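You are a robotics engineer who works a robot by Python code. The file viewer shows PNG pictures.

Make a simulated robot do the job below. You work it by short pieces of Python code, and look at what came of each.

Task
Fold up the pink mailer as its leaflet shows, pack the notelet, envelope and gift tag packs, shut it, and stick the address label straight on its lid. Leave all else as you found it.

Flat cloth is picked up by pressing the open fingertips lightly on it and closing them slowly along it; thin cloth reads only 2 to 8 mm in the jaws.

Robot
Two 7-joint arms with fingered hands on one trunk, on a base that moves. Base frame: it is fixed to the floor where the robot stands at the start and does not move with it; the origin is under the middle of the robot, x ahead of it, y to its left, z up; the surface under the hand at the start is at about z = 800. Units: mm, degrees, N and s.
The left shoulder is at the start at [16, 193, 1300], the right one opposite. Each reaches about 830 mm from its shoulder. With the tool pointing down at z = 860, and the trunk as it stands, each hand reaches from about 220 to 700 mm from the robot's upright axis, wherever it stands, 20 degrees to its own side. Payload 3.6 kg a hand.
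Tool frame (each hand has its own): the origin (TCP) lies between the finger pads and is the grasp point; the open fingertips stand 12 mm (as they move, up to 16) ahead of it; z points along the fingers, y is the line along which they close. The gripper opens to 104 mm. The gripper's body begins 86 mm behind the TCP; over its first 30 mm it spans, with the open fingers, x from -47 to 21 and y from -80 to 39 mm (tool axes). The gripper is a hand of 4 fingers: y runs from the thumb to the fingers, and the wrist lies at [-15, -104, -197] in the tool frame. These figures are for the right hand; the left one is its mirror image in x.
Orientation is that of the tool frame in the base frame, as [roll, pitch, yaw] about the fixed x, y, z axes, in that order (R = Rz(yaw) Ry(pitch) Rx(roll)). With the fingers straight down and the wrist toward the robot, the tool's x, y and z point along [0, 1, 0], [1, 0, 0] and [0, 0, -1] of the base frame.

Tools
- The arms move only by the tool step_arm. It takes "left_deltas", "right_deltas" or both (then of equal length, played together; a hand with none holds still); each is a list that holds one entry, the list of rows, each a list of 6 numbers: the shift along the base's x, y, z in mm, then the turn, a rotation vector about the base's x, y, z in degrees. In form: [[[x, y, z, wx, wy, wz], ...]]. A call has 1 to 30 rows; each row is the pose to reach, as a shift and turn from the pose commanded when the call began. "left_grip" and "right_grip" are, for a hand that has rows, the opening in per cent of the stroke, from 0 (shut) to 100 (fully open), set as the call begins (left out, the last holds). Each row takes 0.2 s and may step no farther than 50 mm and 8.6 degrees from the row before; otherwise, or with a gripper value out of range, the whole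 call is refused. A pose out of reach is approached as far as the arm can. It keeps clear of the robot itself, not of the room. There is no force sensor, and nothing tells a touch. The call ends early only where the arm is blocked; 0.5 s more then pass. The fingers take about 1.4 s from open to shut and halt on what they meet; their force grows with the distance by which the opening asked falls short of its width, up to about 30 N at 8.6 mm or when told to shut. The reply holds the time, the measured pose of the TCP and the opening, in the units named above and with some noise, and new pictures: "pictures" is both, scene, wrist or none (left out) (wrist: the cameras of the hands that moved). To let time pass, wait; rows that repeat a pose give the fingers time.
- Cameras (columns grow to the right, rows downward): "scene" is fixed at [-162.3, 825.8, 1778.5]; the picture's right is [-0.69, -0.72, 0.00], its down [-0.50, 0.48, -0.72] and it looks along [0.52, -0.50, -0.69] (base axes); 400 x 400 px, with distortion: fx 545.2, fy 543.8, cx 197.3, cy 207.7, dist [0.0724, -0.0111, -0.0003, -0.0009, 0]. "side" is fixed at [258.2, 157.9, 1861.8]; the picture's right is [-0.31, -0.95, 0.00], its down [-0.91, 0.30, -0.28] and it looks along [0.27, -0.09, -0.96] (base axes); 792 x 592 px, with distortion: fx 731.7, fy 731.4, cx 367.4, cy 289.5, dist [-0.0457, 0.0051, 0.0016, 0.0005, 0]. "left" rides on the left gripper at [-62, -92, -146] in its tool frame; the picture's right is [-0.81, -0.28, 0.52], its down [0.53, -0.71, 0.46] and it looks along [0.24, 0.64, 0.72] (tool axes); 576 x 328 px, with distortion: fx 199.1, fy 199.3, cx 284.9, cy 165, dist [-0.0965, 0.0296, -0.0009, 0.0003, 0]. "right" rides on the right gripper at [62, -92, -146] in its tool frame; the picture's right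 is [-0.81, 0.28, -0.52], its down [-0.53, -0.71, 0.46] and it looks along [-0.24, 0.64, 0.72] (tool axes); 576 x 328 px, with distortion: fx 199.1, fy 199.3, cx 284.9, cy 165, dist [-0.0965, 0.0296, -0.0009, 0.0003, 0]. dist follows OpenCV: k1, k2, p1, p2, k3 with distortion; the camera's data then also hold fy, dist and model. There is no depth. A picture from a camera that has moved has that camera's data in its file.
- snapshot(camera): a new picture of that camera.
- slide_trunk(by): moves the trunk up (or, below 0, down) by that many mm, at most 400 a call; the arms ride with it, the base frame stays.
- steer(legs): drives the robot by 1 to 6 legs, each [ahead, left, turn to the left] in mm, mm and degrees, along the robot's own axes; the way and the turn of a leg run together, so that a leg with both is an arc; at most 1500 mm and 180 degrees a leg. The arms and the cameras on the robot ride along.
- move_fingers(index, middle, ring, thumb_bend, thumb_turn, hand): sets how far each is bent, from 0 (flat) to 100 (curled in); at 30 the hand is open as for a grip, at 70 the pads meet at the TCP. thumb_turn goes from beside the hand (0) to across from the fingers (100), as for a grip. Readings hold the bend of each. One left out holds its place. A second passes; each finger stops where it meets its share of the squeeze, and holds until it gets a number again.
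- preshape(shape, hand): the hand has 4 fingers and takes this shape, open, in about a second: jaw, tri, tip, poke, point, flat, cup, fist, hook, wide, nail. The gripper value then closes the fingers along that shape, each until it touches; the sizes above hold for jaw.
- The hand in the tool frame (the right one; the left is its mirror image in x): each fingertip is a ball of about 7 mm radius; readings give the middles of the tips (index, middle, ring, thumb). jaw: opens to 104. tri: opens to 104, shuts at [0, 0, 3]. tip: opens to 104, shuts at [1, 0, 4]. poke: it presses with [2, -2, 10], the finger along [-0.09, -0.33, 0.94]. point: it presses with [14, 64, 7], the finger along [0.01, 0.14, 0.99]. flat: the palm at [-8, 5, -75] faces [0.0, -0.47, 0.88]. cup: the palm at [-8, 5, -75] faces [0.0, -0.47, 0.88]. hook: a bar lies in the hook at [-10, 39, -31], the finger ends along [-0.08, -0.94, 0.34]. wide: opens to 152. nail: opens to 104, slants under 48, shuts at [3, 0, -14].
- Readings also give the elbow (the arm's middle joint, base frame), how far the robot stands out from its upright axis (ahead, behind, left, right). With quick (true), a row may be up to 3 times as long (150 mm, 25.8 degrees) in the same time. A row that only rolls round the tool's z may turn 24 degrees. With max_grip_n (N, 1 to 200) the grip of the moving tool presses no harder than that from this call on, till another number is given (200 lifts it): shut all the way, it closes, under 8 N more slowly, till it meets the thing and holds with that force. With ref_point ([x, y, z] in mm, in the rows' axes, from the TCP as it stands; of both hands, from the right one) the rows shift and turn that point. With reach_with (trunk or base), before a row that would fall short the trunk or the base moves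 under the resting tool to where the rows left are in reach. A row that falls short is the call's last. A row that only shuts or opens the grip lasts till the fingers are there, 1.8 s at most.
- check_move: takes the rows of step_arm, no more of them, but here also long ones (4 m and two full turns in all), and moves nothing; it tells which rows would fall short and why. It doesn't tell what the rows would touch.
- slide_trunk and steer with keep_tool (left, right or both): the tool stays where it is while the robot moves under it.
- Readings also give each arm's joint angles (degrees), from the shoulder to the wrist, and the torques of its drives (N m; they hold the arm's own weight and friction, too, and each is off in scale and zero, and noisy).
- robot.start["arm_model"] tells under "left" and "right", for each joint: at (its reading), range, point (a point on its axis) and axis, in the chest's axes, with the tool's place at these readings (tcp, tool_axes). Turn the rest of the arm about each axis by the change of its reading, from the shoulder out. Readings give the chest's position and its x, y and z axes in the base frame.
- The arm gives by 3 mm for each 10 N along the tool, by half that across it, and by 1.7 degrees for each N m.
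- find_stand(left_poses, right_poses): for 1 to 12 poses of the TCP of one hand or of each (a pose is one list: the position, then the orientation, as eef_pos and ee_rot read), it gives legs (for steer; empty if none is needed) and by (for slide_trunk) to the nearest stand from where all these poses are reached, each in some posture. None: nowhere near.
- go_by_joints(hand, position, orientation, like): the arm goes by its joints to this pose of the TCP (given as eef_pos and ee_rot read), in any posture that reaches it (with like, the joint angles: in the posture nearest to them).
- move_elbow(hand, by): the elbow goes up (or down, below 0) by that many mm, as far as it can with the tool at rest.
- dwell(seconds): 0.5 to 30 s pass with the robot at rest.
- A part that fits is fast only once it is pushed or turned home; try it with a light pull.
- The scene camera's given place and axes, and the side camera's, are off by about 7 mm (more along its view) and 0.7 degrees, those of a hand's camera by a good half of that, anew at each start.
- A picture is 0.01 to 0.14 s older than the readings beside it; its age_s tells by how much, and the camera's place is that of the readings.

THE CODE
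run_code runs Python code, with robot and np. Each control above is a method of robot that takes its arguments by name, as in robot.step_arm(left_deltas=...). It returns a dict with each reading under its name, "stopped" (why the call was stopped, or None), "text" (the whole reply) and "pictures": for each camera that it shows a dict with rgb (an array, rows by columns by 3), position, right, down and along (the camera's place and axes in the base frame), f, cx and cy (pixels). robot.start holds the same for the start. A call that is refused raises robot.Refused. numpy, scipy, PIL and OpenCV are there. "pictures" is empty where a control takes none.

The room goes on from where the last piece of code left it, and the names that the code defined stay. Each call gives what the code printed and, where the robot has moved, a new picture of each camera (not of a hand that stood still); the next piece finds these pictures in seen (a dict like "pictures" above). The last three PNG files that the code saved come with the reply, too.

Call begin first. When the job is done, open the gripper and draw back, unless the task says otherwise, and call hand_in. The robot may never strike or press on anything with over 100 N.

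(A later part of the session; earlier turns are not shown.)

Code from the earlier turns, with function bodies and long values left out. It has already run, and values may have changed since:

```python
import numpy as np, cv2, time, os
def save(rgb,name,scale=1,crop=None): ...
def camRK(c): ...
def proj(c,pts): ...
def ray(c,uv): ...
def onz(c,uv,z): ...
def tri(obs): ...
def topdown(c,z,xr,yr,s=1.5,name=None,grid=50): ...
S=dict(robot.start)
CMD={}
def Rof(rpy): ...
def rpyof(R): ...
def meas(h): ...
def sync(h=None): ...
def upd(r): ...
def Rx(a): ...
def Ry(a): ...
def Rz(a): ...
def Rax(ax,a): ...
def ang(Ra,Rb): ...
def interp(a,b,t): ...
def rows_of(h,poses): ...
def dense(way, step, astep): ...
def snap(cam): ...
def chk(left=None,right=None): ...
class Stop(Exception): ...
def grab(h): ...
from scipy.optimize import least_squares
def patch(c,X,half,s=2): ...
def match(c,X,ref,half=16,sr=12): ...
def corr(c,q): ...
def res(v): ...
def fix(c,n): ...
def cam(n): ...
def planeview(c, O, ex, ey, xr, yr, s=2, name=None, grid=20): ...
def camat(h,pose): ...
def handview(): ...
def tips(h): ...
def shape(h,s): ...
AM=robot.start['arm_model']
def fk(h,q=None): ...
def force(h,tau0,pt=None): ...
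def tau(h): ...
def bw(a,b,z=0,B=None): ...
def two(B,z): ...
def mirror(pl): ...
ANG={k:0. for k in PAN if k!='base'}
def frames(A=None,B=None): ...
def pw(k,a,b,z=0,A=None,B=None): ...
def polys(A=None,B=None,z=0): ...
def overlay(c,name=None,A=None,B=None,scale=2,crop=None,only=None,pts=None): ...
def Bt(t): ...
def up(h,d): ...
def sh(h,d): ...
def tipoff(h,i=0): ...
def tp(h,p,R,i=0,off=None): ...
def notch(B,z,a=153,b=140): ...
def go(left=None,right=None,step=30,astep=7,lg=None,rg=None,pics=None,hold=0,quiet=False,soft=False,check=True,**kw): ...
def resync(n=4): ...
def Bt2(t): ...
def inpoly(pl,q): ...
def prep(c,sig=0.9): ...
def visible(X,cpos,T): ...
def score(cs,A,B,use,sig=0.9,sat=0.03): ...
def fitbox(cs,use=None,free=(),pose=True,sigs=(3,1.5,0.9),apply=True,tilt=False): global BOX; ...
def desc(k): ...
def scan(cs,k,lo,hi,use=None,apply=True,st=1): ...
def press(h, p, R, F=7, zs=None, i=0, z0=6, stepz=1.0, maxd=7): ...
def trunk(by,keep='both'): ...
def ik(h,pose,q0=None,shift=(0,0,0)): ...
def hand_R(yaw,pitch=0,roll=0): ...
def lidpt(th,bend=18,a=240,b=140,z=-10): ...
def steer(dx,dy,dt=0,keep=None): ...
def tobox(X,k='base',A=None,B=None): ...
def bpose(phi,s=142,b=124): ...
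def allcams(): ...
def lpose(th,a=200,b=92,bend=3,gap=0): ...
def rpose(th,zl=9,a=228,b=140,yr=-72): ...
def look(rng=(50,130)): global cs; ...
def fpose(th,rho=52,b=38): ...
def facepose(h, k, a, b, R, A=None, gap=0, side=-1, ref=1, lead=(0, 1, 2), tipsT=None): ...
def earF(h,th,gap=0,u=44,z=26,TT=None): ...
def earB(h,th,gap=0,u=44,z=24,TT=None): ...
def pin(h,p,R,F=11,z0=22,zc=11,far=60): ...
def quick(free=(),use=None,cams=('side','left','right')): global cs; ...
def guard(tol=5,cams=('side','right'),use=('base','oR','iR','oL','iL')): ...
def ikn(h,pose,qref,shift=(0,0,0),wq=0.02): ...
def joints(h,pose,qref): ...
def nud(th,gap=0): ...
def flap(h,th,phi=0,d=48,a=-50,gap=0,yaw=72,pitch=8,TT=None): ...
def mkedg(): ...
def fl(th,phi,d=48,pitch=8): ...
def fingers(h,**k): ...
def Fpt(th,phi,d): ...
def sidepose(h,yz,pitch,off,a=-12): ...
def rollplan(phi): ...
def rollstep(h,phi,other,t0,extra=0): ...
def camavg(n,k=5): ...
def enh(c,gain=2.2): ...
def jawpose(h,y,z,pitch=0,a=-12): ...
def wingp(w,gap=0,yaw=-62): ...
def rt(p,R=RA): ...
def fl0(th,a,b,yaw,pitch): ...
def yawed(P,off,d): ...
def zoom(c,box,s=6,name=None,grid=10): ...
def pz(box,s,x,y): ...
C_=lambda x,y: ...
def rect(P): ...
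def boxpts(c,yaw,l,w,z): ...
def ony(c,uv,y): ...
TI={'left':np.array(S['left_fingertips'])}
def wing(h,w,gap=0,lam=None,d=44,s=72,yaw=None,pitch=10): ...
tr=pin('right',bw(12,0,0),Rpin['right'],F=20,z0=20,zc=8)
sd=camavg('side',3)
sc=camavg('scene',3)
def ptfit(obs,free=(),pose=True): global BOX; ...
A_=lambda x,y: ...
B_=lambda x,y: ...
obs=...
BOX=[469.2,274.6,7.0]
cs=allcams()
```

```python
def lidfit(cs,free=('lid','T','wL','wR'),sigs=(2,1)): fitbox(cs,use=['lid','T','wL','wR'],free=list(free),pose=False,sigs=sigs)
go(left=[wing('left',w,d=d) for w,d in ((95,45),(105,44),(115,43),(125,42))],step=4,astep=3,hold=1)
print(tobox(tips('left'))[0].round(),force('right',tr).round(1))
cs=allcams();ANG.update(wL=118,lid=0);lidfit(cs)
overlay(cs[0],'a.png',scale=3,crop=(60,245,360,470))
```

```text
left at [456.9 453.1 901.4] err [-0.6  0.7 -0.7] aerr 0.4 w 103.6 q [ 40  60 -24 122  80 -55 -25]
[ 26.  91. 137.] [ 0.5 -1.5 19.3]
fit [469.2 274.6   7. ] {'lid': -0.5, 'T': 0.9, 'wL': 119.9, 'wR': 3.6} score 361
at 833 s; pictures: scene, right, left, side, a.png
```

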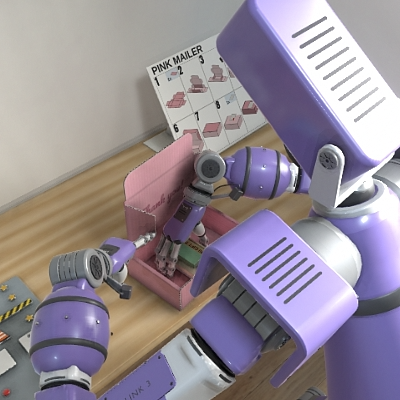

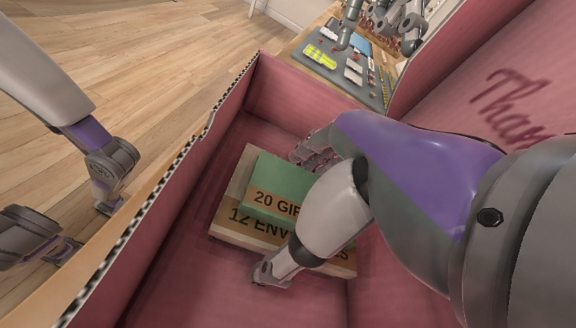

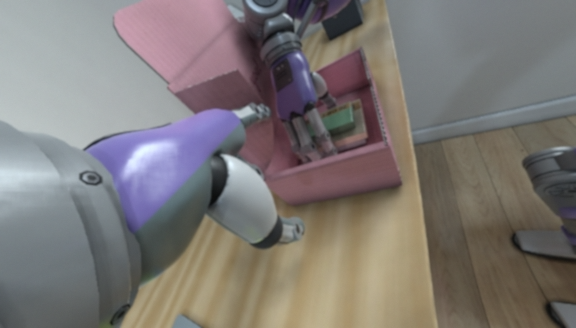

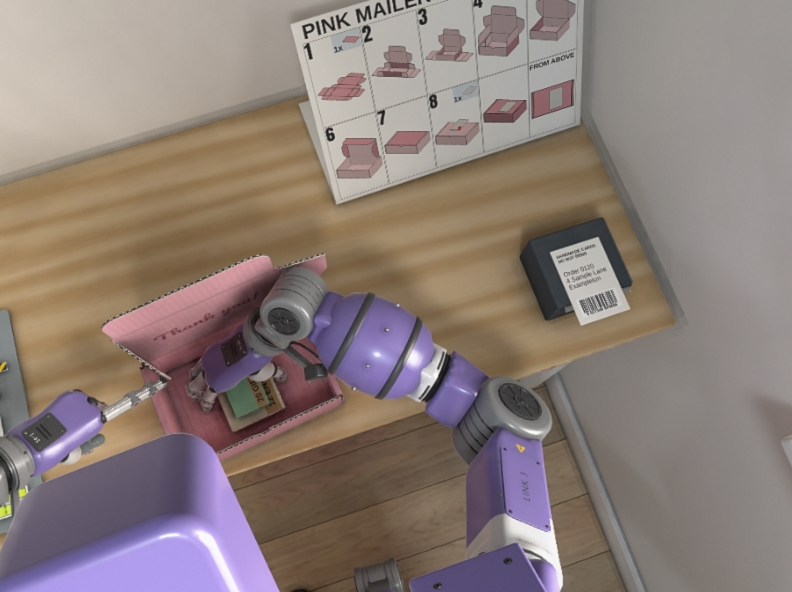

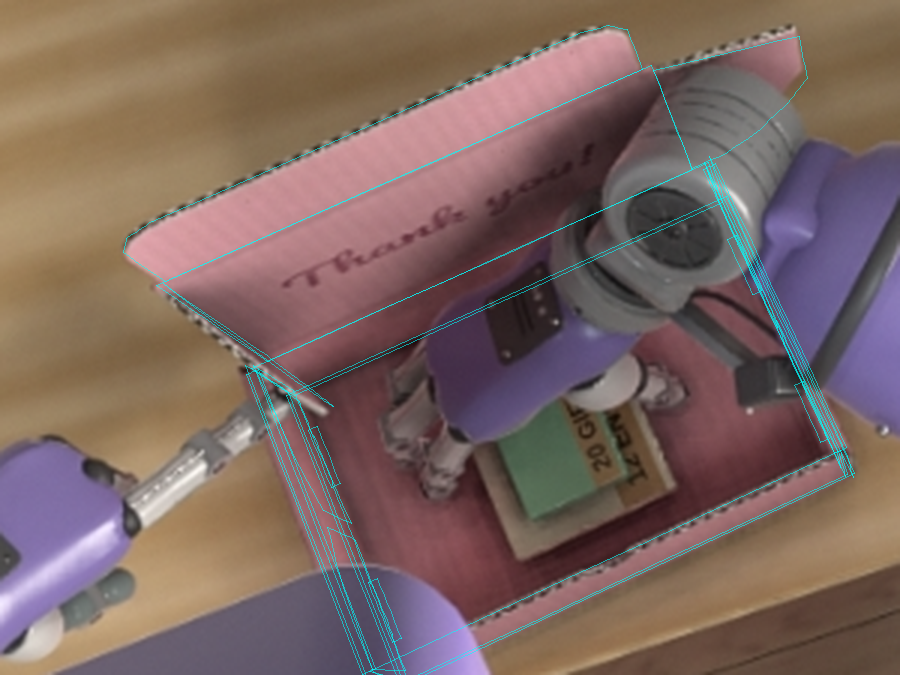

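```python
BOX[1]+=1.0
go(left=[wing('left',w,d=d,lam=l) for w,d,l in ((130,42,0),(136,42,-1),(141,42,-2))],step=3,astep=3,hold=3)
cs=allcams();ANG.update(wL=133,lid=-4);lidfit(cs)
overlay(cs[0],'a.png',scale=3,crop=(60,245,360,470))
go(left=[wing('left',w,d=d,lam=l) for w,d,l in ((130,42,0),(115,43,1),(100,44,1),(88,45,1))]+[wing('left',85,gap=15,lam=1)],step=6,astep=3,hold=2)
cs=allcams();ANG.update(wL=97,lid=0);lidfit(cs)
overlay(cs[0],'b.png',scale=3,crop=(60,245,360,470))
```

```text
left at [469.5 445.8 904. ] err [ 0.8  2.2 -1.7] aerr 0.2 w 103.5 q [ 43  58 -25 122  76 -57 -21]
fit [469.2 275.6   7. ] {'lid': -12.4, 'T': 4.4, 'wL': 138.0, 'wR': -2.9} score 436
left at [461.5 503.1 903.4] err [ 0.4  2.6 -0.5] aerr 0.4 w 108.2 q [ 38  65 -19 114  95 -58 -43]
fit [469.2 275.6   7. ] {'lid': -11.5, 'T': 6.5, 'wL': 93.0, 'wR': -0.5} score 510
at 848 s; pictures: scene, left, side, a.png, b.png
```

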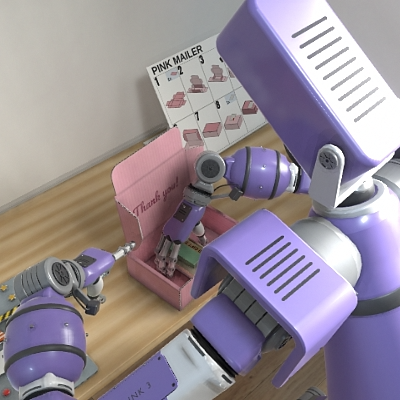

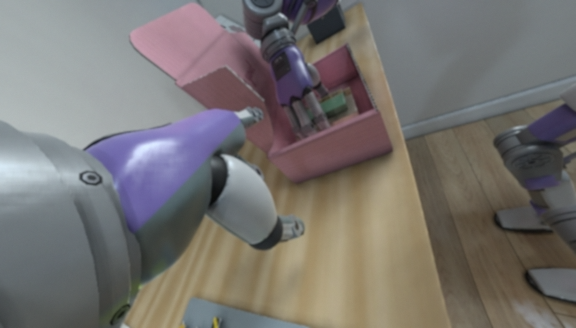

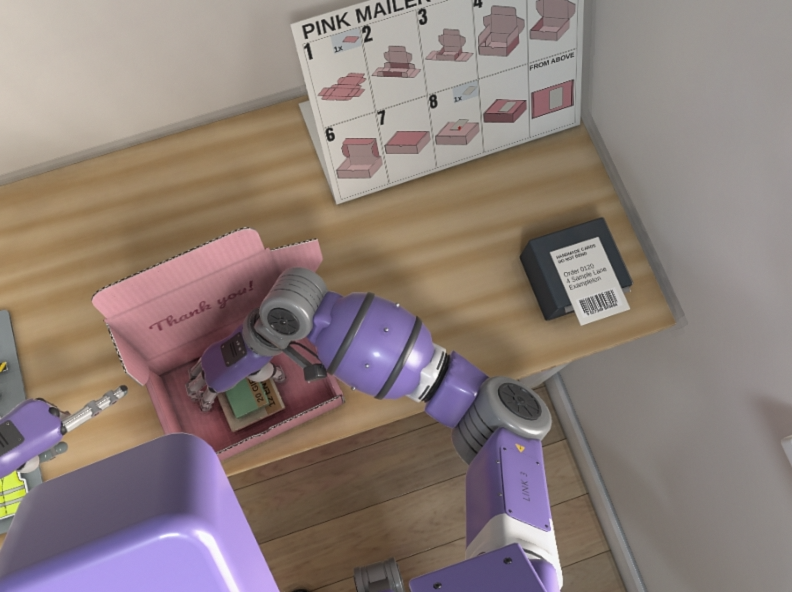

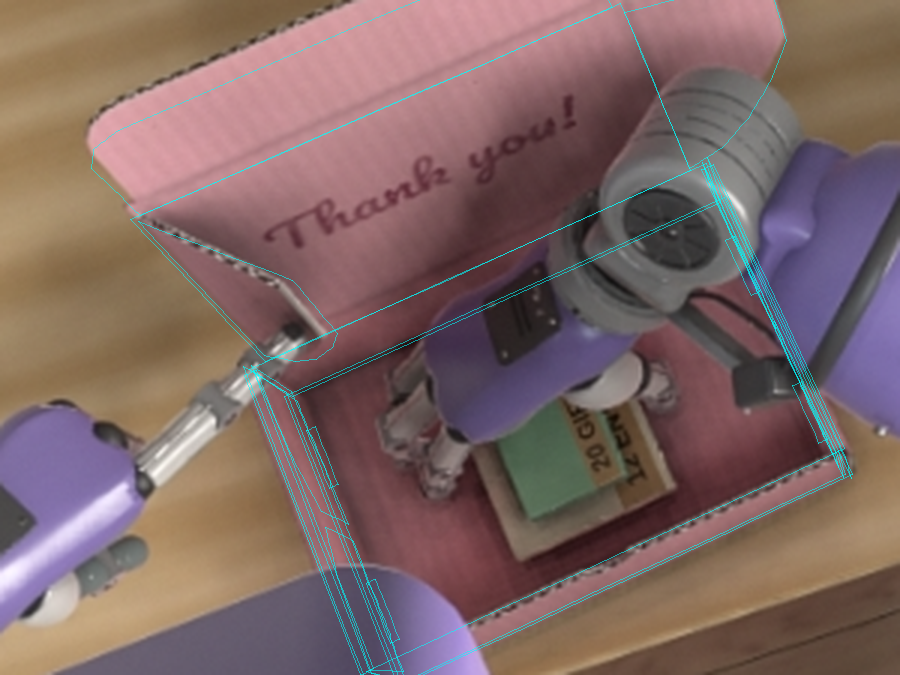

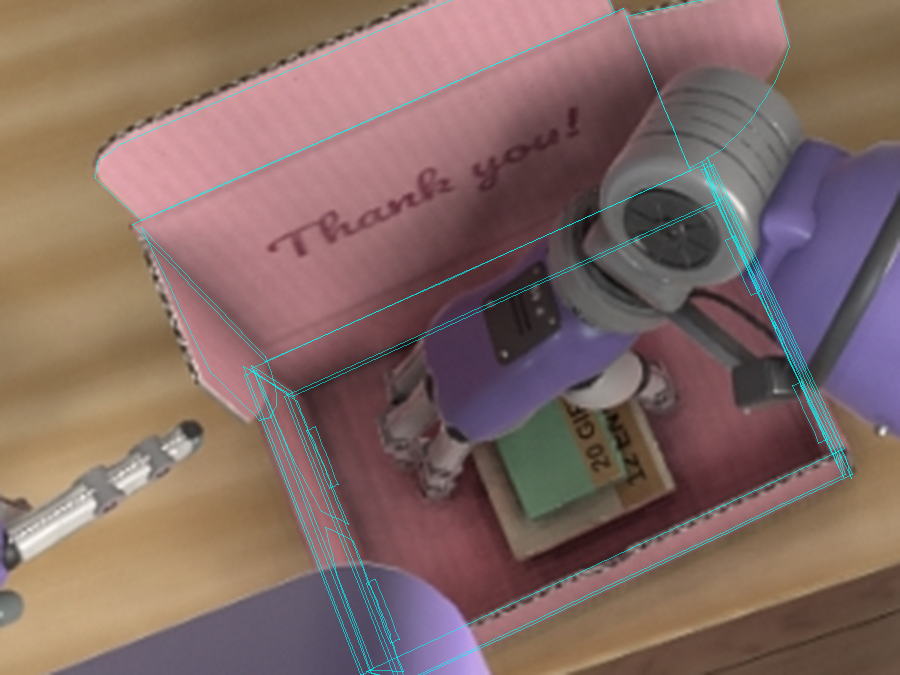

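```python
print(force('right',tr).round(1))
sd=camavg('side',3);sc=camavg('scene',3);lc=camavg('left',2)
zoom(sd,(60,215,360,470),4,'a.png',grid=20);zoom(sc,(90,110,270,320),5,'b.png',grid=20)
overlay(lc,'c.png',scale=4,crop=(110,0,410,200))
```

```text
[ 0.7 -0.  18.8]
at 854 s; pictures: a.png, b.png, c.png
```

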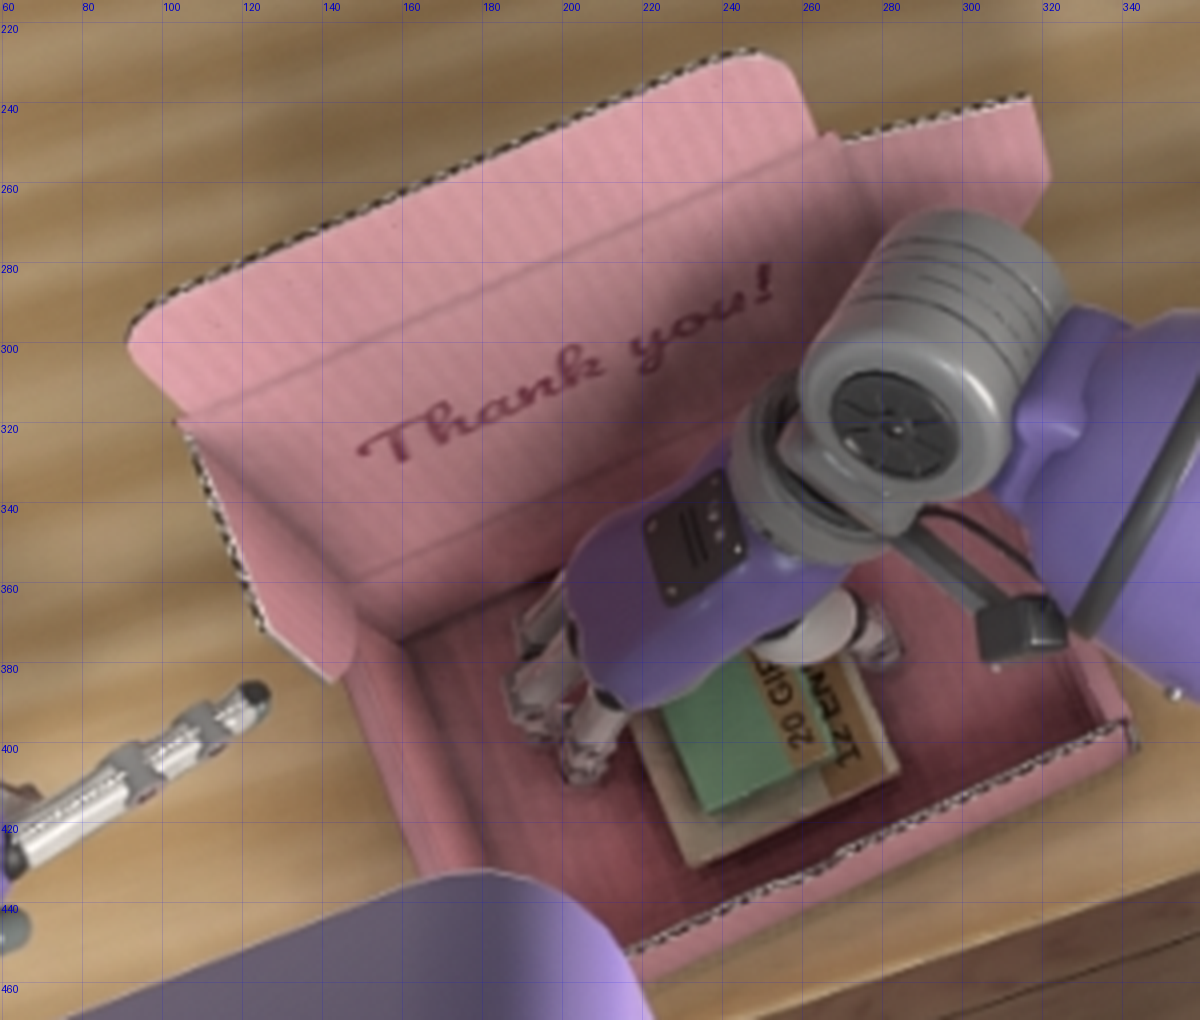

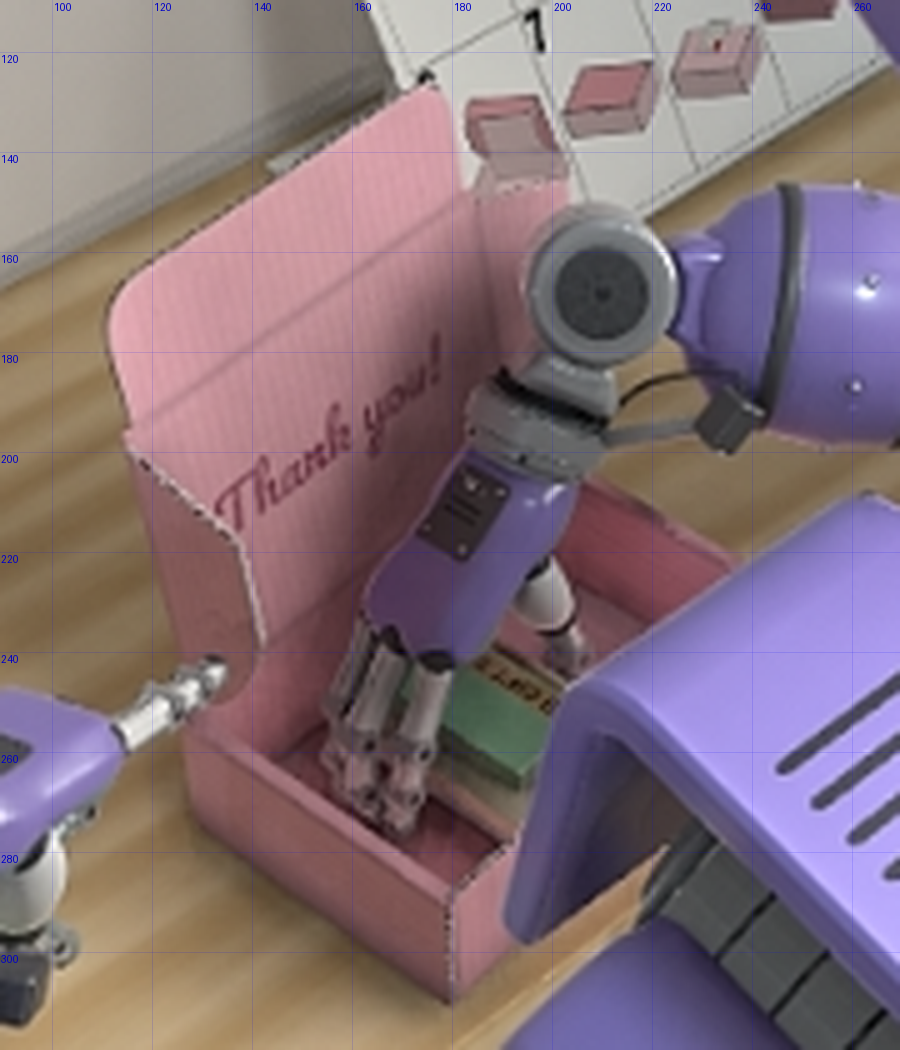

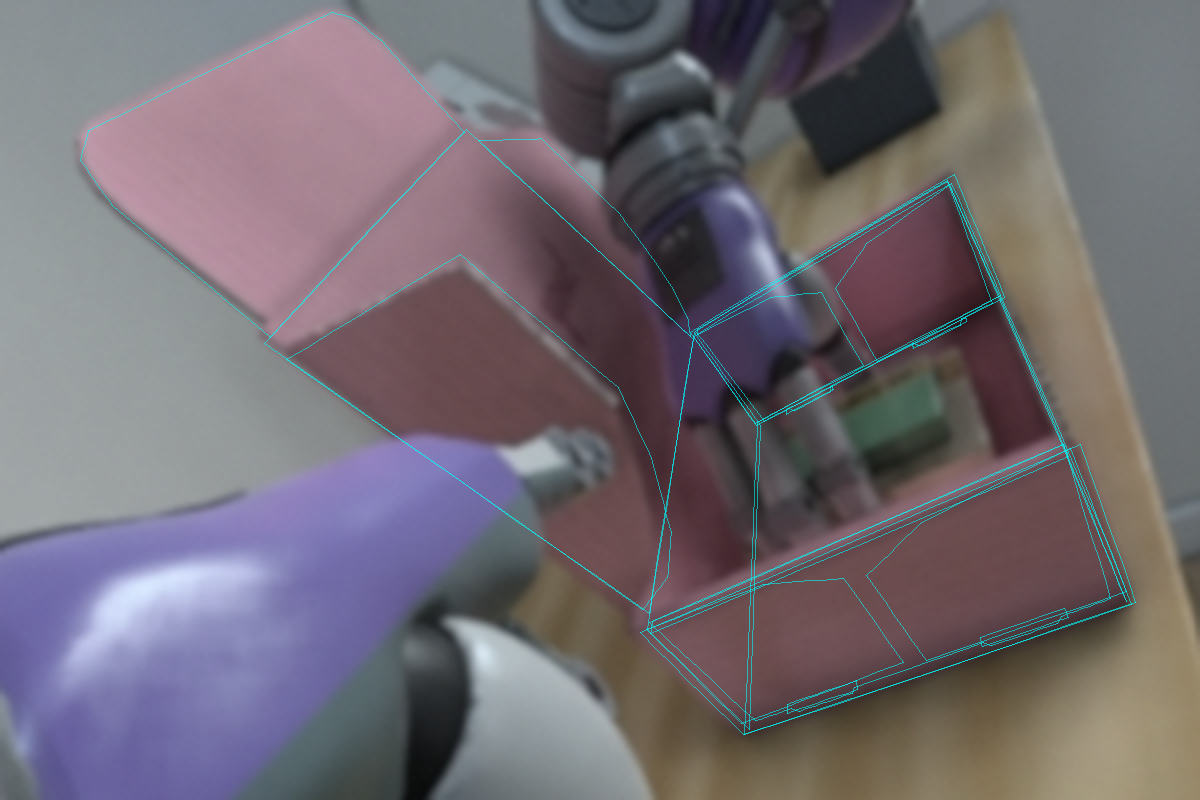

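```python
A_=lambda x,y:pz((60,215),4,x,y);B_=lambda x,y:pz((90,110),5,x,y);C_=lambda x,y:pz((110,0),4,x,y)
obs=[(sd,'F',(-147,-115),A_(1125,722)),(sd,'base',(75,110.5,0),A_(399,644)),(sd,'lid',(297,107),A_(176,422)),(sd,'lid',(297,-107),A_(832,134)),
(sd,'wL',(268,169),A_(262,628)),(sd,'wL',(213,169),A_(332,683)),(sd,'wR',(268,-169),A_(1030,96)),(sd,'wR',(213,-169),A_(1051,178)),(sd,'B',(147,100,0),A_(372,575)),
(sc,'F',(-147,115),B_(451,897)),(sc,'lid',(297,107),B_(124,436)),(sc,'wL',(268,169),B_(238,543)),(sc,'wL',(213,169),B_(264,645)),(lc,'wL',(268,169),C_(460,260)),(lc,'wL',(213,169),C_(617,402))]
ptfit(obs,['B','lid','wL','wR'])
scan([sd,sc],'T',-15,20)
overlay(sd,'a.png',scale=3,crop=(60,215,360,470))
```

```text
ptfit [469.6 275.1   7. ] {'B': 86.0, 'lid': -5.5, 'wL': 88.7, 'wR': 0.7} res [-1.   0.3  0.5 -0.5  0.5 -0.7  0.1 -0.9  1.3  0.4 -0.2  0.6 -0.   0.2
  0.3 -0.4 -0.6  1.7  0.2  0.1 -0.2 -0.2  0.2 -0.2  0.2 -0.2  0.7  1.6
  0.1  0.8]
scan T [(2.0, 160.3)]
at 854 s; pictures: a.png
```

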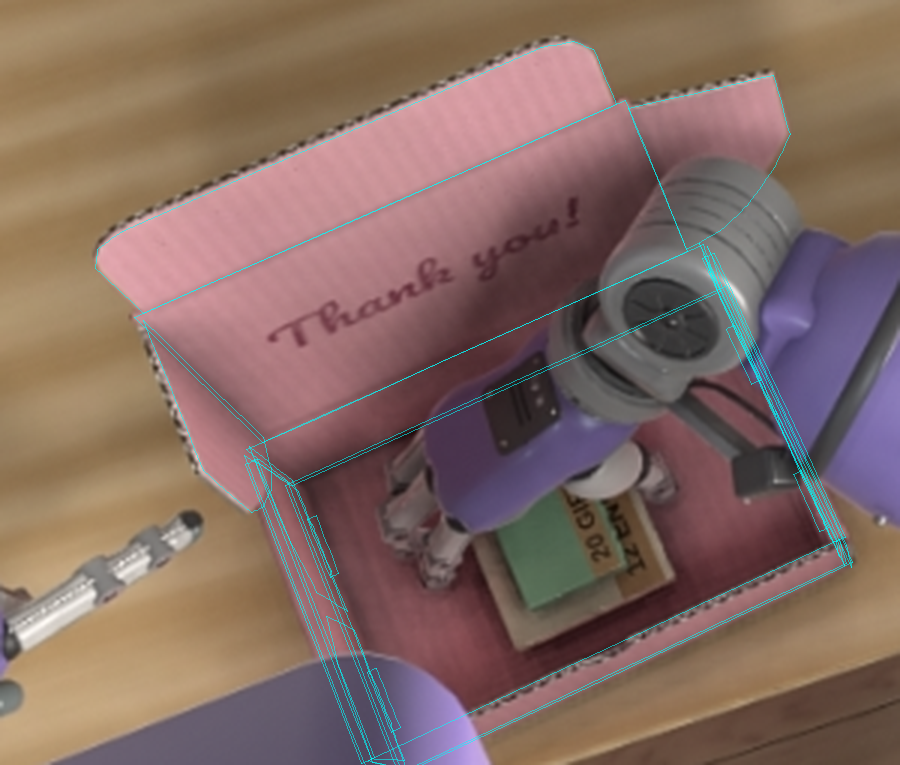

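```python
TI['left']=np.array(S['left_fingertips'])
go(left=[wing('left',88,gap=5,d=42)]+[wing('left',w,d=d,lam=l) for w,d,l in ((95,42,-5.5),(110,42,-5.5),(125,41,-6),(135,40,-6.5),(144,40,-7.5))],step=5,astep=3,hold=4)
sd=cam('side');zoom(sd,(60,190,360,470),3,'a.png',grid=20);print(force('right',tr).round(1))
go(left=[wing('left',w,d=d,lam=l) for w,d,l in ((132,41,-7),(115,42,-6),(100,43,-6),(90,44,-6))]+[wing('left',85,gap=20,lam=-6)],step=6,astep=3,hold=2)
cs=allcams();ANG.update(wL=96,lid=-9);fitbox(cs,use=['lid','T','wL','wR'],free=['lid','T','wL','wR'],pose=False,sigs=(1.5,1))
overlay(cs[0],'b.png',scale=3,crop=(60,190,360,470))
```

```text
left at [487.5 447.8 904.7] err [ 1.1  1.3 -1. ] aerr 0.3 w 112.8 q [ 46  56 -26 118  77 -58 -23]
[ 0.9 -0.8 19.1]
left at [479.6 510.4 905.5] err [ 1.4  1.9 -1.7] aerr 0.3 w 105.9 q [ 42  62 -20 110  96 -61 -45]
fit [469.6 275.1   7. ] {'lid': -6.2, 'T': 4.4, 'wL': 106.1, 'wR': 2.5} score 619
at 869 s; pictures: scene, right, left, side, a.png, b.png
```

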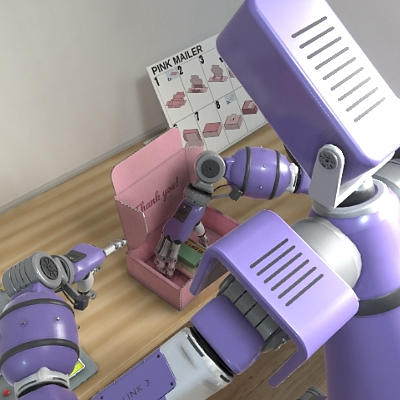

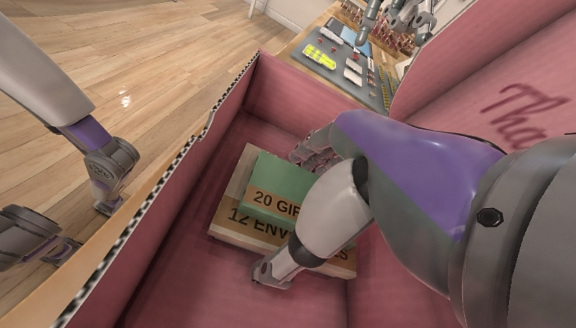

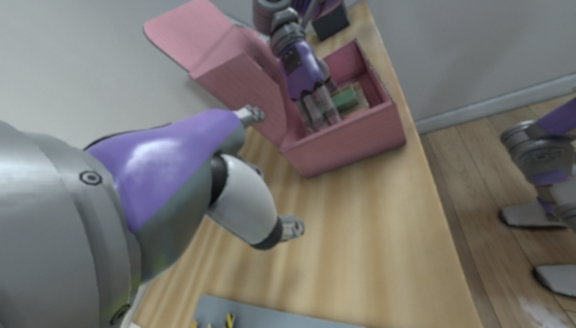

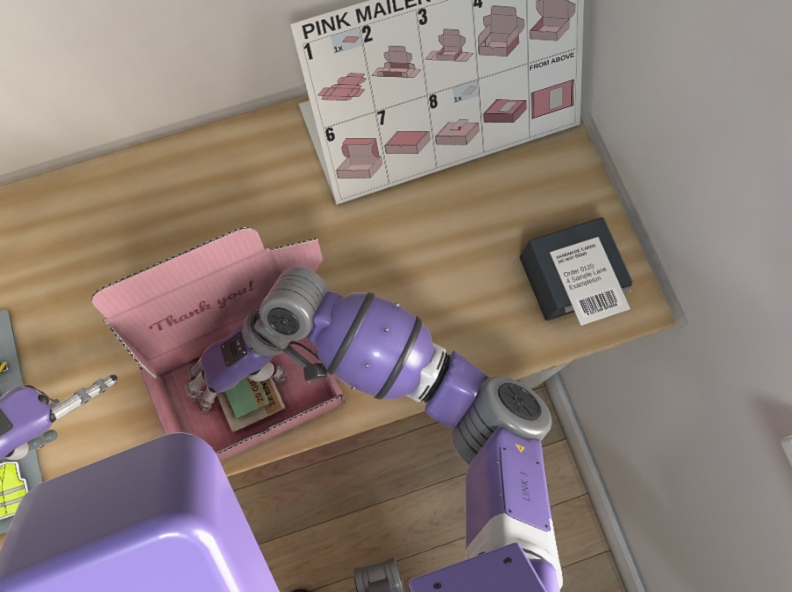

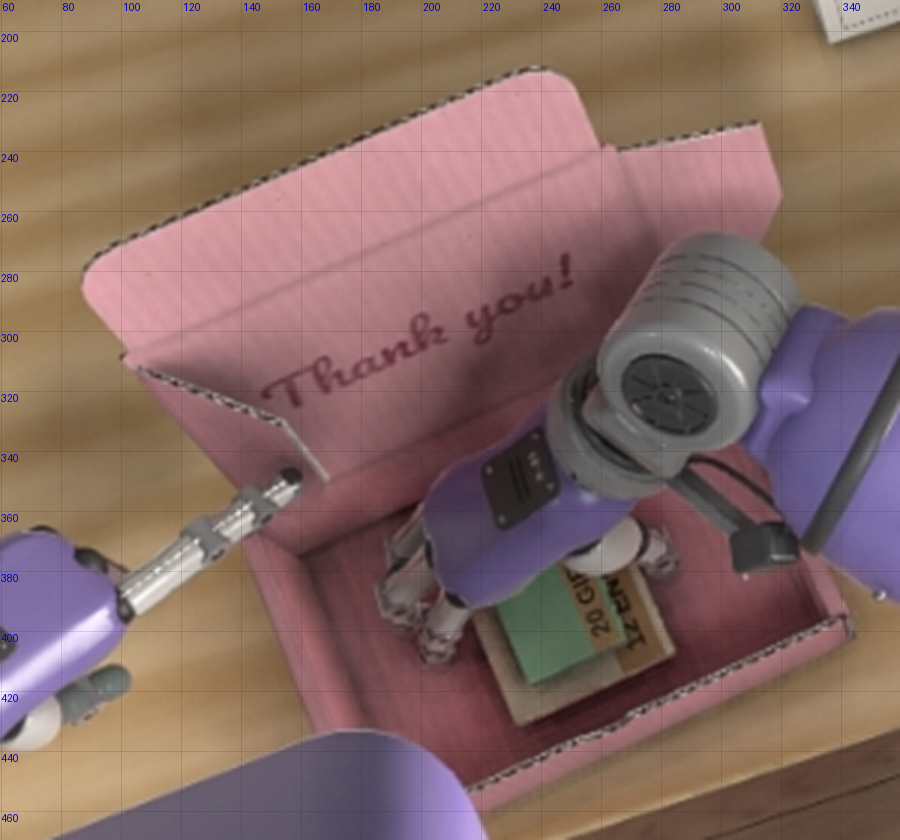

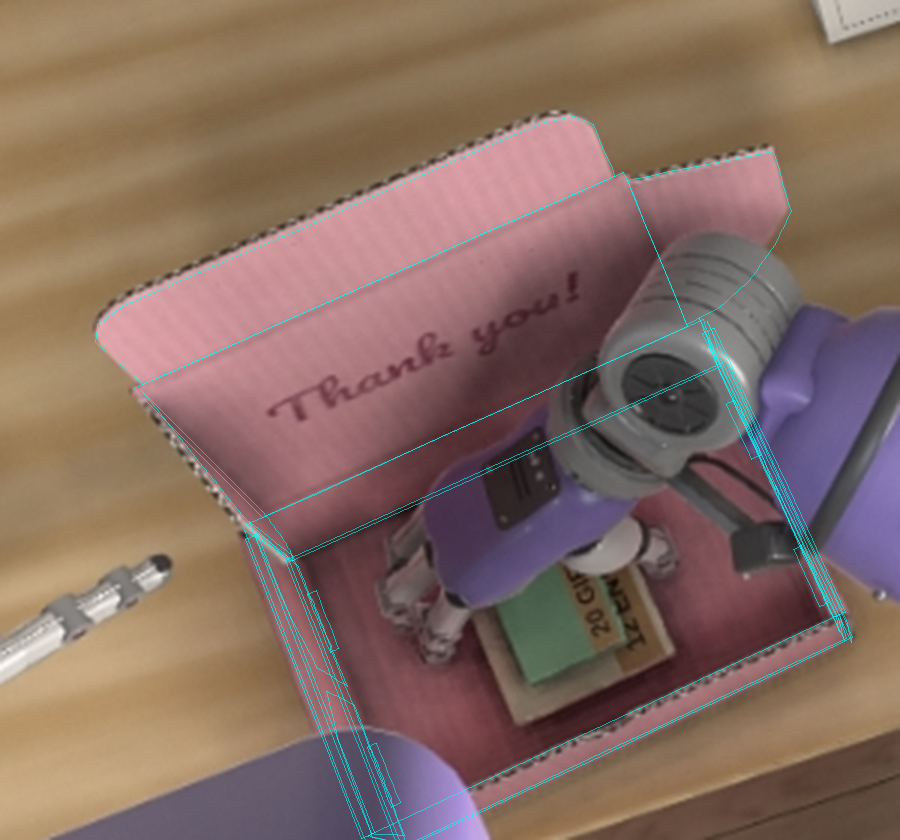

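```python
ANG['wL']=104.5
p,R=CMD['right']
go(right=(p+[0,0,18],R),step=5,quiet=True)
go(right=[(p+[-10,0,35],hand_R(92,0,0)),(bw(-15,0,110),hand_R(90,0,-6)),(bw(-40,-140,140),hand_R(75))],step=12,astep=3,rg=95)
go(left=(np.array([420,540,1000.]),hand_R(-45)),right=(np.array([430,20,960.]),hand_R(55)),step=25,astep=6)
shape('left','jaw')
fingers('right',index=0,middle=100,ring=100,thumb_bend=60,thumb_turn=100)
def flappose(h,b,depth,A=None,dp=0):
    A=dict(ANG,**(A or {}));tilt=(A['B']-90)+A['lid']+A['T']
    Rk,t=frames(A)['T'];return (t+Rk@np.array([297+depth,b,-1.4]),hand_R(BOX[2],tilt+dp))
bx=S['robot x, y, heading'];print(bx,S['chest position'])
for shf in [(0,0,0),(-40,0,90),(0,0,90)]:
    print(shf)
    for dp in (0,15):
        P=flappose('left',-30,10,dp=dp);q,e,el=ikn('left',P,[60,45,-25,90,50,-70,0],np.array(shf));print('  pinch',dp,P[0].round(),q.round(),round(e,1),el.round())
    TI['right']=TI['left']*[-1,1,1]
    for w in (0,90,135):
        q,e,el=ikn('right',wing('right',w),[60,45,-25,80,90,-70,-40],np.array(shf));print('  wing',w,q.round(),round(e,1),el.round())
```

```text
right at [445.9 131.7 943.5] err [-1.2  0.5  0.2] aerr 0.2 w 95.2 q [ 59  55 -31 122  85 -78 -27]
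left at [422.1 543.6 998.7] err [ 2.1  3.6 -1.3] aerr 0.2 w 105.9 q [ 34 101 -14 132  99 -42  -8]
right at [427.6  21.  959.9] err [-2.4  1.  -0.1] aerr 0.1 w 95.2 q [ 34  87 -14 125  98 -52 -25]
[36.0, 280.0, -0.4] [82.4, 285.8, 1205.2]
(0, 0, 0)
  pinch 0 [ 582.  259. 1030.] [  92.    6.  -52.   94.   31. -113.   63.] 0.0 [ 395.  490. 1088.]
  pinch 15 [ 582.  259. 1030.] [  64.  -18.  -27.  106.  -26. -107.   24.] 0.0 [301. 366. 983.]
  wing 0 [ 80.  31. -25.  50.  86. -99. -88.] 0.0 [ 338.  -56. 1058.]
  wing 90 [ 59.  48. -25.  92.  95. -80. -59.] 0.0 [ 241. -130. 1028.]
  wing 135 [ 55.  47. -25. 101.  89. -73. -47.] 0.0 [ 231. -127. 1017.]
(-40, 0, 90)
  pinch 0 [ 582.  259. 1030.] [  70.  -12.  -26.   83.   -8. -102.   33.] 0.0 [ 290.  400. 1087.]
  pinch 15 [ 582.  259. 1030.] [ 58. -15. -27.  94. -24. -91.  30.] 0.0 [ 242.  386. 1048.]
  wing 0 [  90.   19.  -25.   11.   76.  -89. -113.] 22.3 [ 341.    2. 1181.]
  wing 90 [ 60.  36. -25.  70.  88. -79. -75.] 0.0 [ 228.  -80. 1087.]
  wing 135 [ 55.  36. -25.  81.  83. -72. -63.] 0.0 [ 210.  -79. 1072.]
(0, 0, 90)
  pinch 0 [ 582.  259. 1030.] [  63.  -13.  -27.   94.  -13. -107.   31.] 0.0 [ 304.  393. 1063.]
  pinch 15 [ 582.  259. 1030.] [ 51. -17. -27. 104. -29. -93.  26.] 0.0 [ 248.  372. 1031.]
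  wing 0 [  80.   24.  -25.   29.   81.  -93. -104.] 0.0 [ 351.  -25. 1141.]
  wing 90 [ 52.  42. -25.  83.  91. -75. -70.] 0.0 [ 231. -107. 1084.]
  wing 135 [ 48.  41. -25.  92.  85. -68. -58.] 0.0 [ 216. -104. 1072.]
at 882 s; pictures: scene, right, left, side
```

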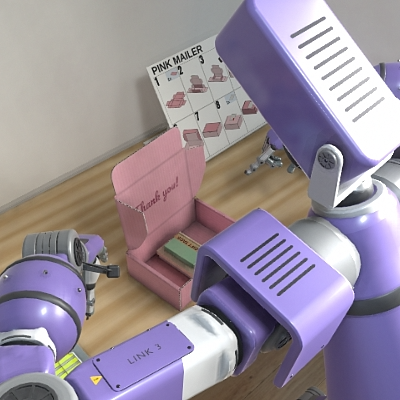

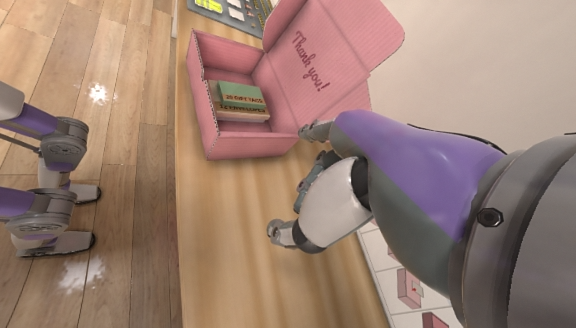

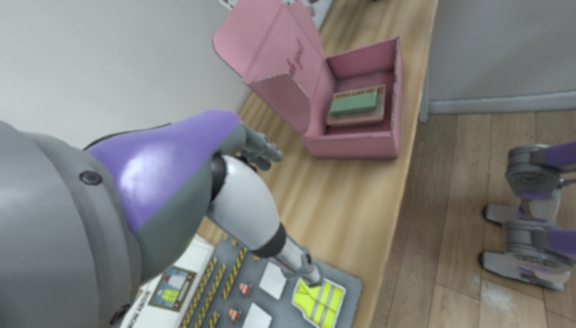

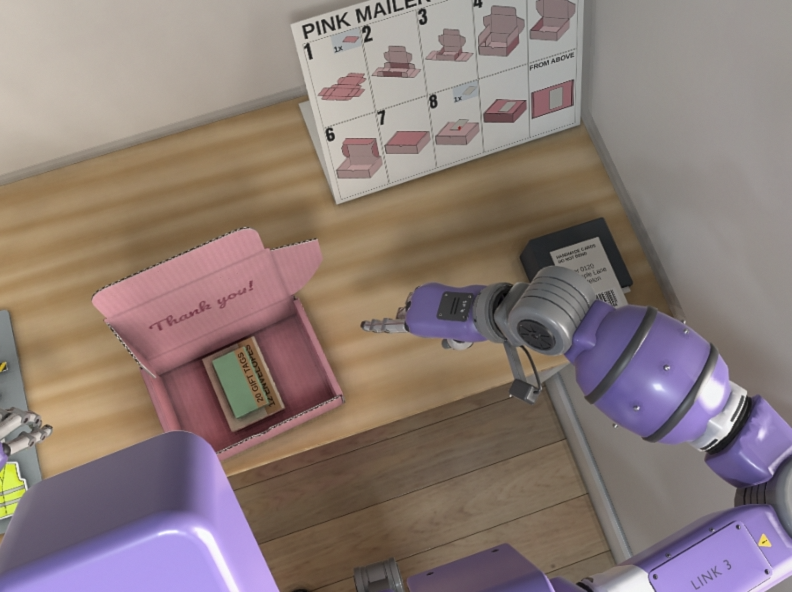

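```python
Bsave=list(BOX);BOX=[448,280,-2]
for shf in [(-20,0,60),(-10,-20,60),(-10,-20,100)]:
    print(shf)
    for dp in (22,36):
        P=flappose('left',-30,10,dp=dp);q,e,el=ikn('left',P,[60,25,-35,90,30,-70,0],np.array(shf));print('  pinch',dp,P[0].round(),q.round(),round(e,1),el.round())
    for w in (0,90,135):
        q,e,el=ikn('right',wing('right',w,yaw=min(80,np.interp(w,[0,90,140],[85,72,65]))),[60,45,-25,80,90,-70,-40],np.array(shf));print('  wing',w,q.round(),round(e,1),el.round())
BOX=Bsave
print(AM['left']['range'])
```

```text
(-20, 0, 60)
  pinch 22 [ 556.  246. 1030.] [ 54.  -7. -36. 111. -19. -93.  29.] 0.0 [248. 420. 998.]
  pinch 36 [ 556.  246. 1030.] [ 42.  -9. -36. 115. -32. -75.  28.] 0.0 [192. 415. 970.]
  wing 0 [ 60.  43. -25.  72.  93. -80. -75.] 0.0 [ 234. -109. 1074.]
  wing 90 [ 44.  54. -25. 100.  93. -63. -55.] 0.0 [ 166. -151. 1080.]
  wing 135 [ 42.  51. -25. 107.  82. -59. -41.] 0.0 [ 162. -141. 1065.]
(-10, -20, 60)
  pinch 22 [ 556.  246. 1030.] [ 53.  -4. -36. 115. -16. -95.  29.] 0.0 [255. 420. 992.]
  pinch 36 [ 556.  246. 1030.] [ 41.  -5. -36. 120. -30. -77.  28.] 0.0 [197. 415. 965.]
  wing 0 [ 57.  43. -25.  78.  93. -78. -71.] 0.0 [ 236. -130. 1067.]
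  wing 90 [ 43.  53. -25. 104.  90. -62. -51.] 0.0 [ 173. -168. 1075.]
  wing 135 [ 41.  49. -25. 111.  78. -59. -37.] 0.0 [ 170. -154. 1056.]
(-10, -20, 100)
  pinch 22 [ 556.  246. 1030.] [ 48.  -3. -36. 113. -19. -88.  30.] 0.0 [ 230.  424. 1018.]
  pinch 36 [ 556.  246. 1030.] [ 37.  -3. -36. 116. -32. -70.  31.] 0.0 [175. 423. 997.]
  wing 0 [ 55.  40. -25.  72.  91. -77. -77.] 0.0 [ 235. -117. 1094.]
  wing 90 [ 40.  49. -25. 100.  88. -61. -56.] 0.0 [ 168. -155. 1096.]
  wing 135 [ 38.  46. -25. 106.  76. -57. -43.] 0.0 [ 162. -141. 1079.]
[[-66.0, 170.0], [-23.0, 147.0], [-147.0, 147.0], [2.0, 144.0], [-164.0, 164.0], [-115.0, 115.0], [-172.0, 172.0]]
at 882 s; pictures: none, as the robot has not moved
```

```python
shape('right','jaw')
go(left=[(bw(-60,200,150),hand_R(-70)),jawpose('left',3.5,110,a=-42)],right=[(bw(-50,-180,140),hand_R(85)),jawpose('right',3.5,110,a=-42)],lg=40,rg=40,step=20,astep=5,hold=1)
print(S['right_bend'],S['left_bend'])
cs=allcams();overlay(cs[2],'a.png',scale=1.5);overlay(cs[3],'b.png',scale=1.5)
```

```text
left at [413.9 384.8 912.9] err [-0.   1.2 -0.4] aerr 0.2 w 42.5 q [ 56  47 -36 125  78 -79 -27]
right at [442.5 156.1 915. ] err [ 0.5 -0.2  1.7] aerr 0.2 w 42.1 q [ 63  46 -37 112  89 -86 -48]
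[54.0, 54.0, 54.0, 53.0, 100.0] [54.0, 54.0, 54.0, 53.0, 100.0]
at 887 s; pictures: scene, right, left, side, a.png, b.png
```

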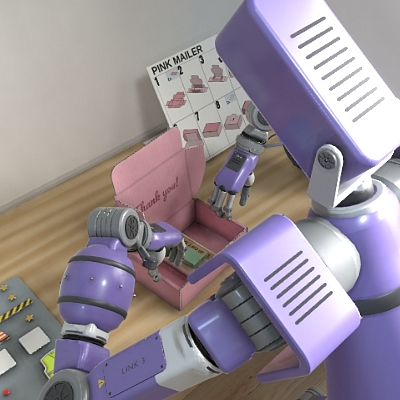

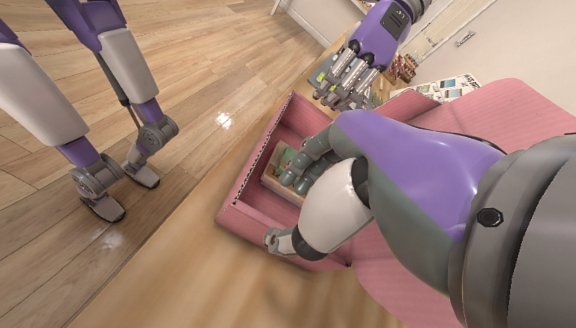

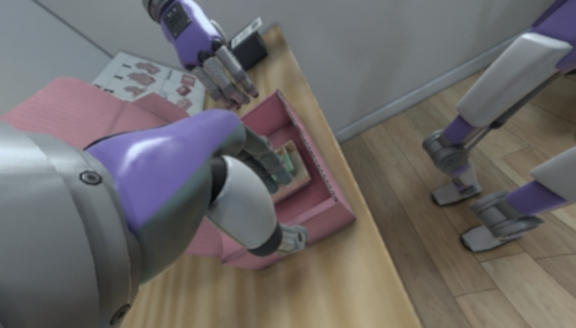

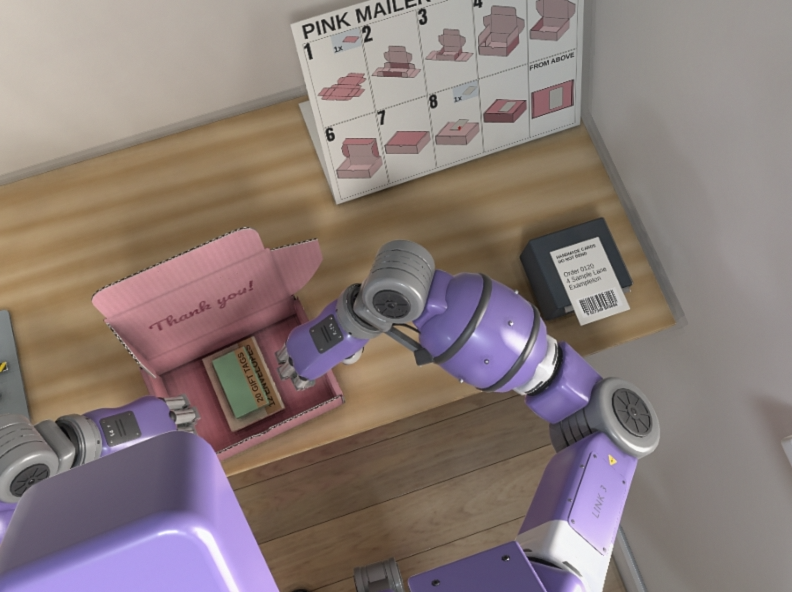

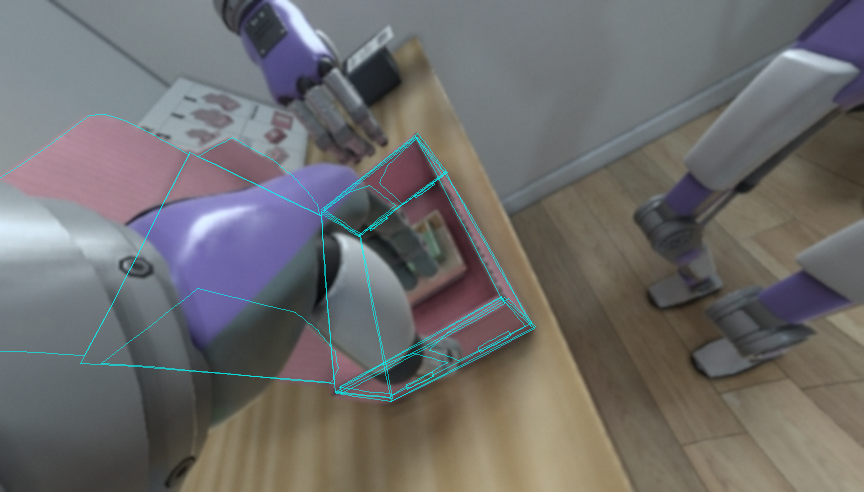

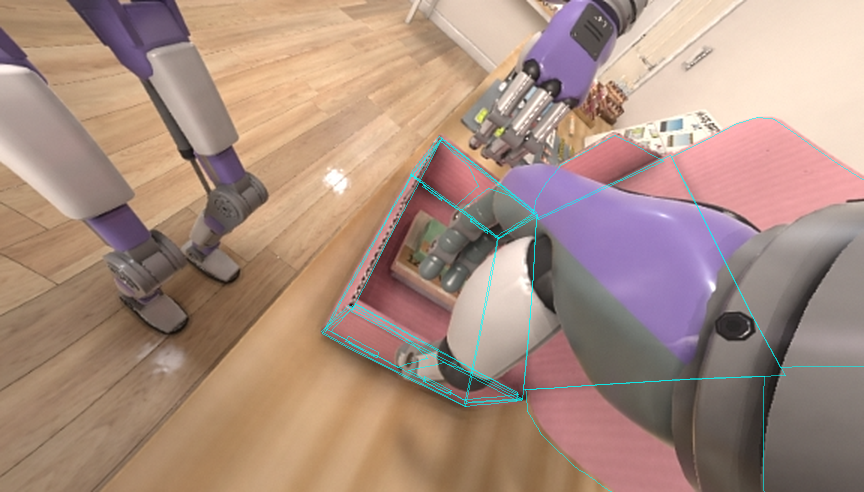

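```python
def movebox(B1,a=-42,z=52):
    global BOX
    go(left=jawpose('left',3.2,z,a=a),right=jawpose('right',3.2,z,a=a),step=10,quiet=True,hold=1)
    go(left=jawpose('left',3.2,z,a=a),right=jawpose('right',3.2,z,a=a),lg=0,rg=0,hold=6,max_grip_n=10)
    B0=list(BOX);WL=[];WR=[]
    for t in np.linspace(0,1,9)[1:]:
        BOX=list(np.array(B0)*(1-t)+np.array(B1)*t)
        WL.append(jawpose('left',3.2,z+.5,a=a));WR.append(jawpose('right',3.2,z+.5,a=a))
    go(left=WL,right=WR,step=8,hold=1)
    go(left=WL[-1],right=WR[-1],lg=40,rg=40,hold=4,max_grip_n=200,quiet=True)
    go(left=jawpose('left',3.2,110,a=a),right=jawpose('right',3.2,110,a=a),step=15,quiet=True)
movebox([449,275,-2])
go(left=[(bw(-50,200,170),hand_R(-65)),(np.array([430,530,1020.]),hand_R(-35,10))],right=[(bw(-50,-200,150),hand_R(70)),(np.array([450,0,960.]),hand_R(65,10))],step=25,astep=5)
fingers('right',index=0,middle=100,ring=100,thumb_bend=60,thumb_turn=100)
trunk(95)
steer(15,-15,0.4,keep='both')
cs=allcams();fitbox(cs,free=['lid','T','wL','wR','B'],pose=True,sigs=(1.5,1))
overlay(cs[0],'a.png',scale=3,crop=(60,215,360,490));print(S['right_fingertips'])
```

```text
left at [414.9 383.1 853.3] err [ 1.  -0.8 -2. ] aerr 0.2 w 5.8 q [ 50  46 -39 121  73 -73 -34]
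right at [442.6 158.5 855.9] err [0.6 2.5 0.6] aerr 0.2 w 3.9 q [ 57  45 -39 108  85 -81 -55]
left at [412.7 391.5 854.4] err [ 1.7  0.3 -1.4] aerr 0.4 w 5.4 q [ 52  47 -40 118  79 -76 -44]
right at [403.1 163.5 856.1] err [0.1 1.8 0.3] aerr 0.2 w 3.8 q [ 49  50 -37 121  79 -74 -42]
left at [ 430.7  531.3 1018.8] err [ 0.7  1.3 -1.2] aerr 0.2 w 42.1 q [  9  71  26 138  79 -62   6]
right at [450.    1.6 960. ] err [0.  1.6 0. ] aerr 0.1 w 42.5 q [ 27  78  -4 112 113 -59 -52]
trunk [-524.0, 13.0] [31.4, 286.0, 1304.6] None
base [51.4, 274.9, 0.1] None
fit [450.4 276.4  -1.8] {'lid': -3.2, 'T': 2.6, 'wL': 106.1, 'wR': 3.1, 'B': 85.1} score 3006
[[11.7, 95.7, -25.3], [-9.8, -6.9, -57.8], [-24.8, -10.2, -63.1], [-0.6, -21.0, 3.1]]
at 907 s; pictures: scene, right, left, side, a.png
```

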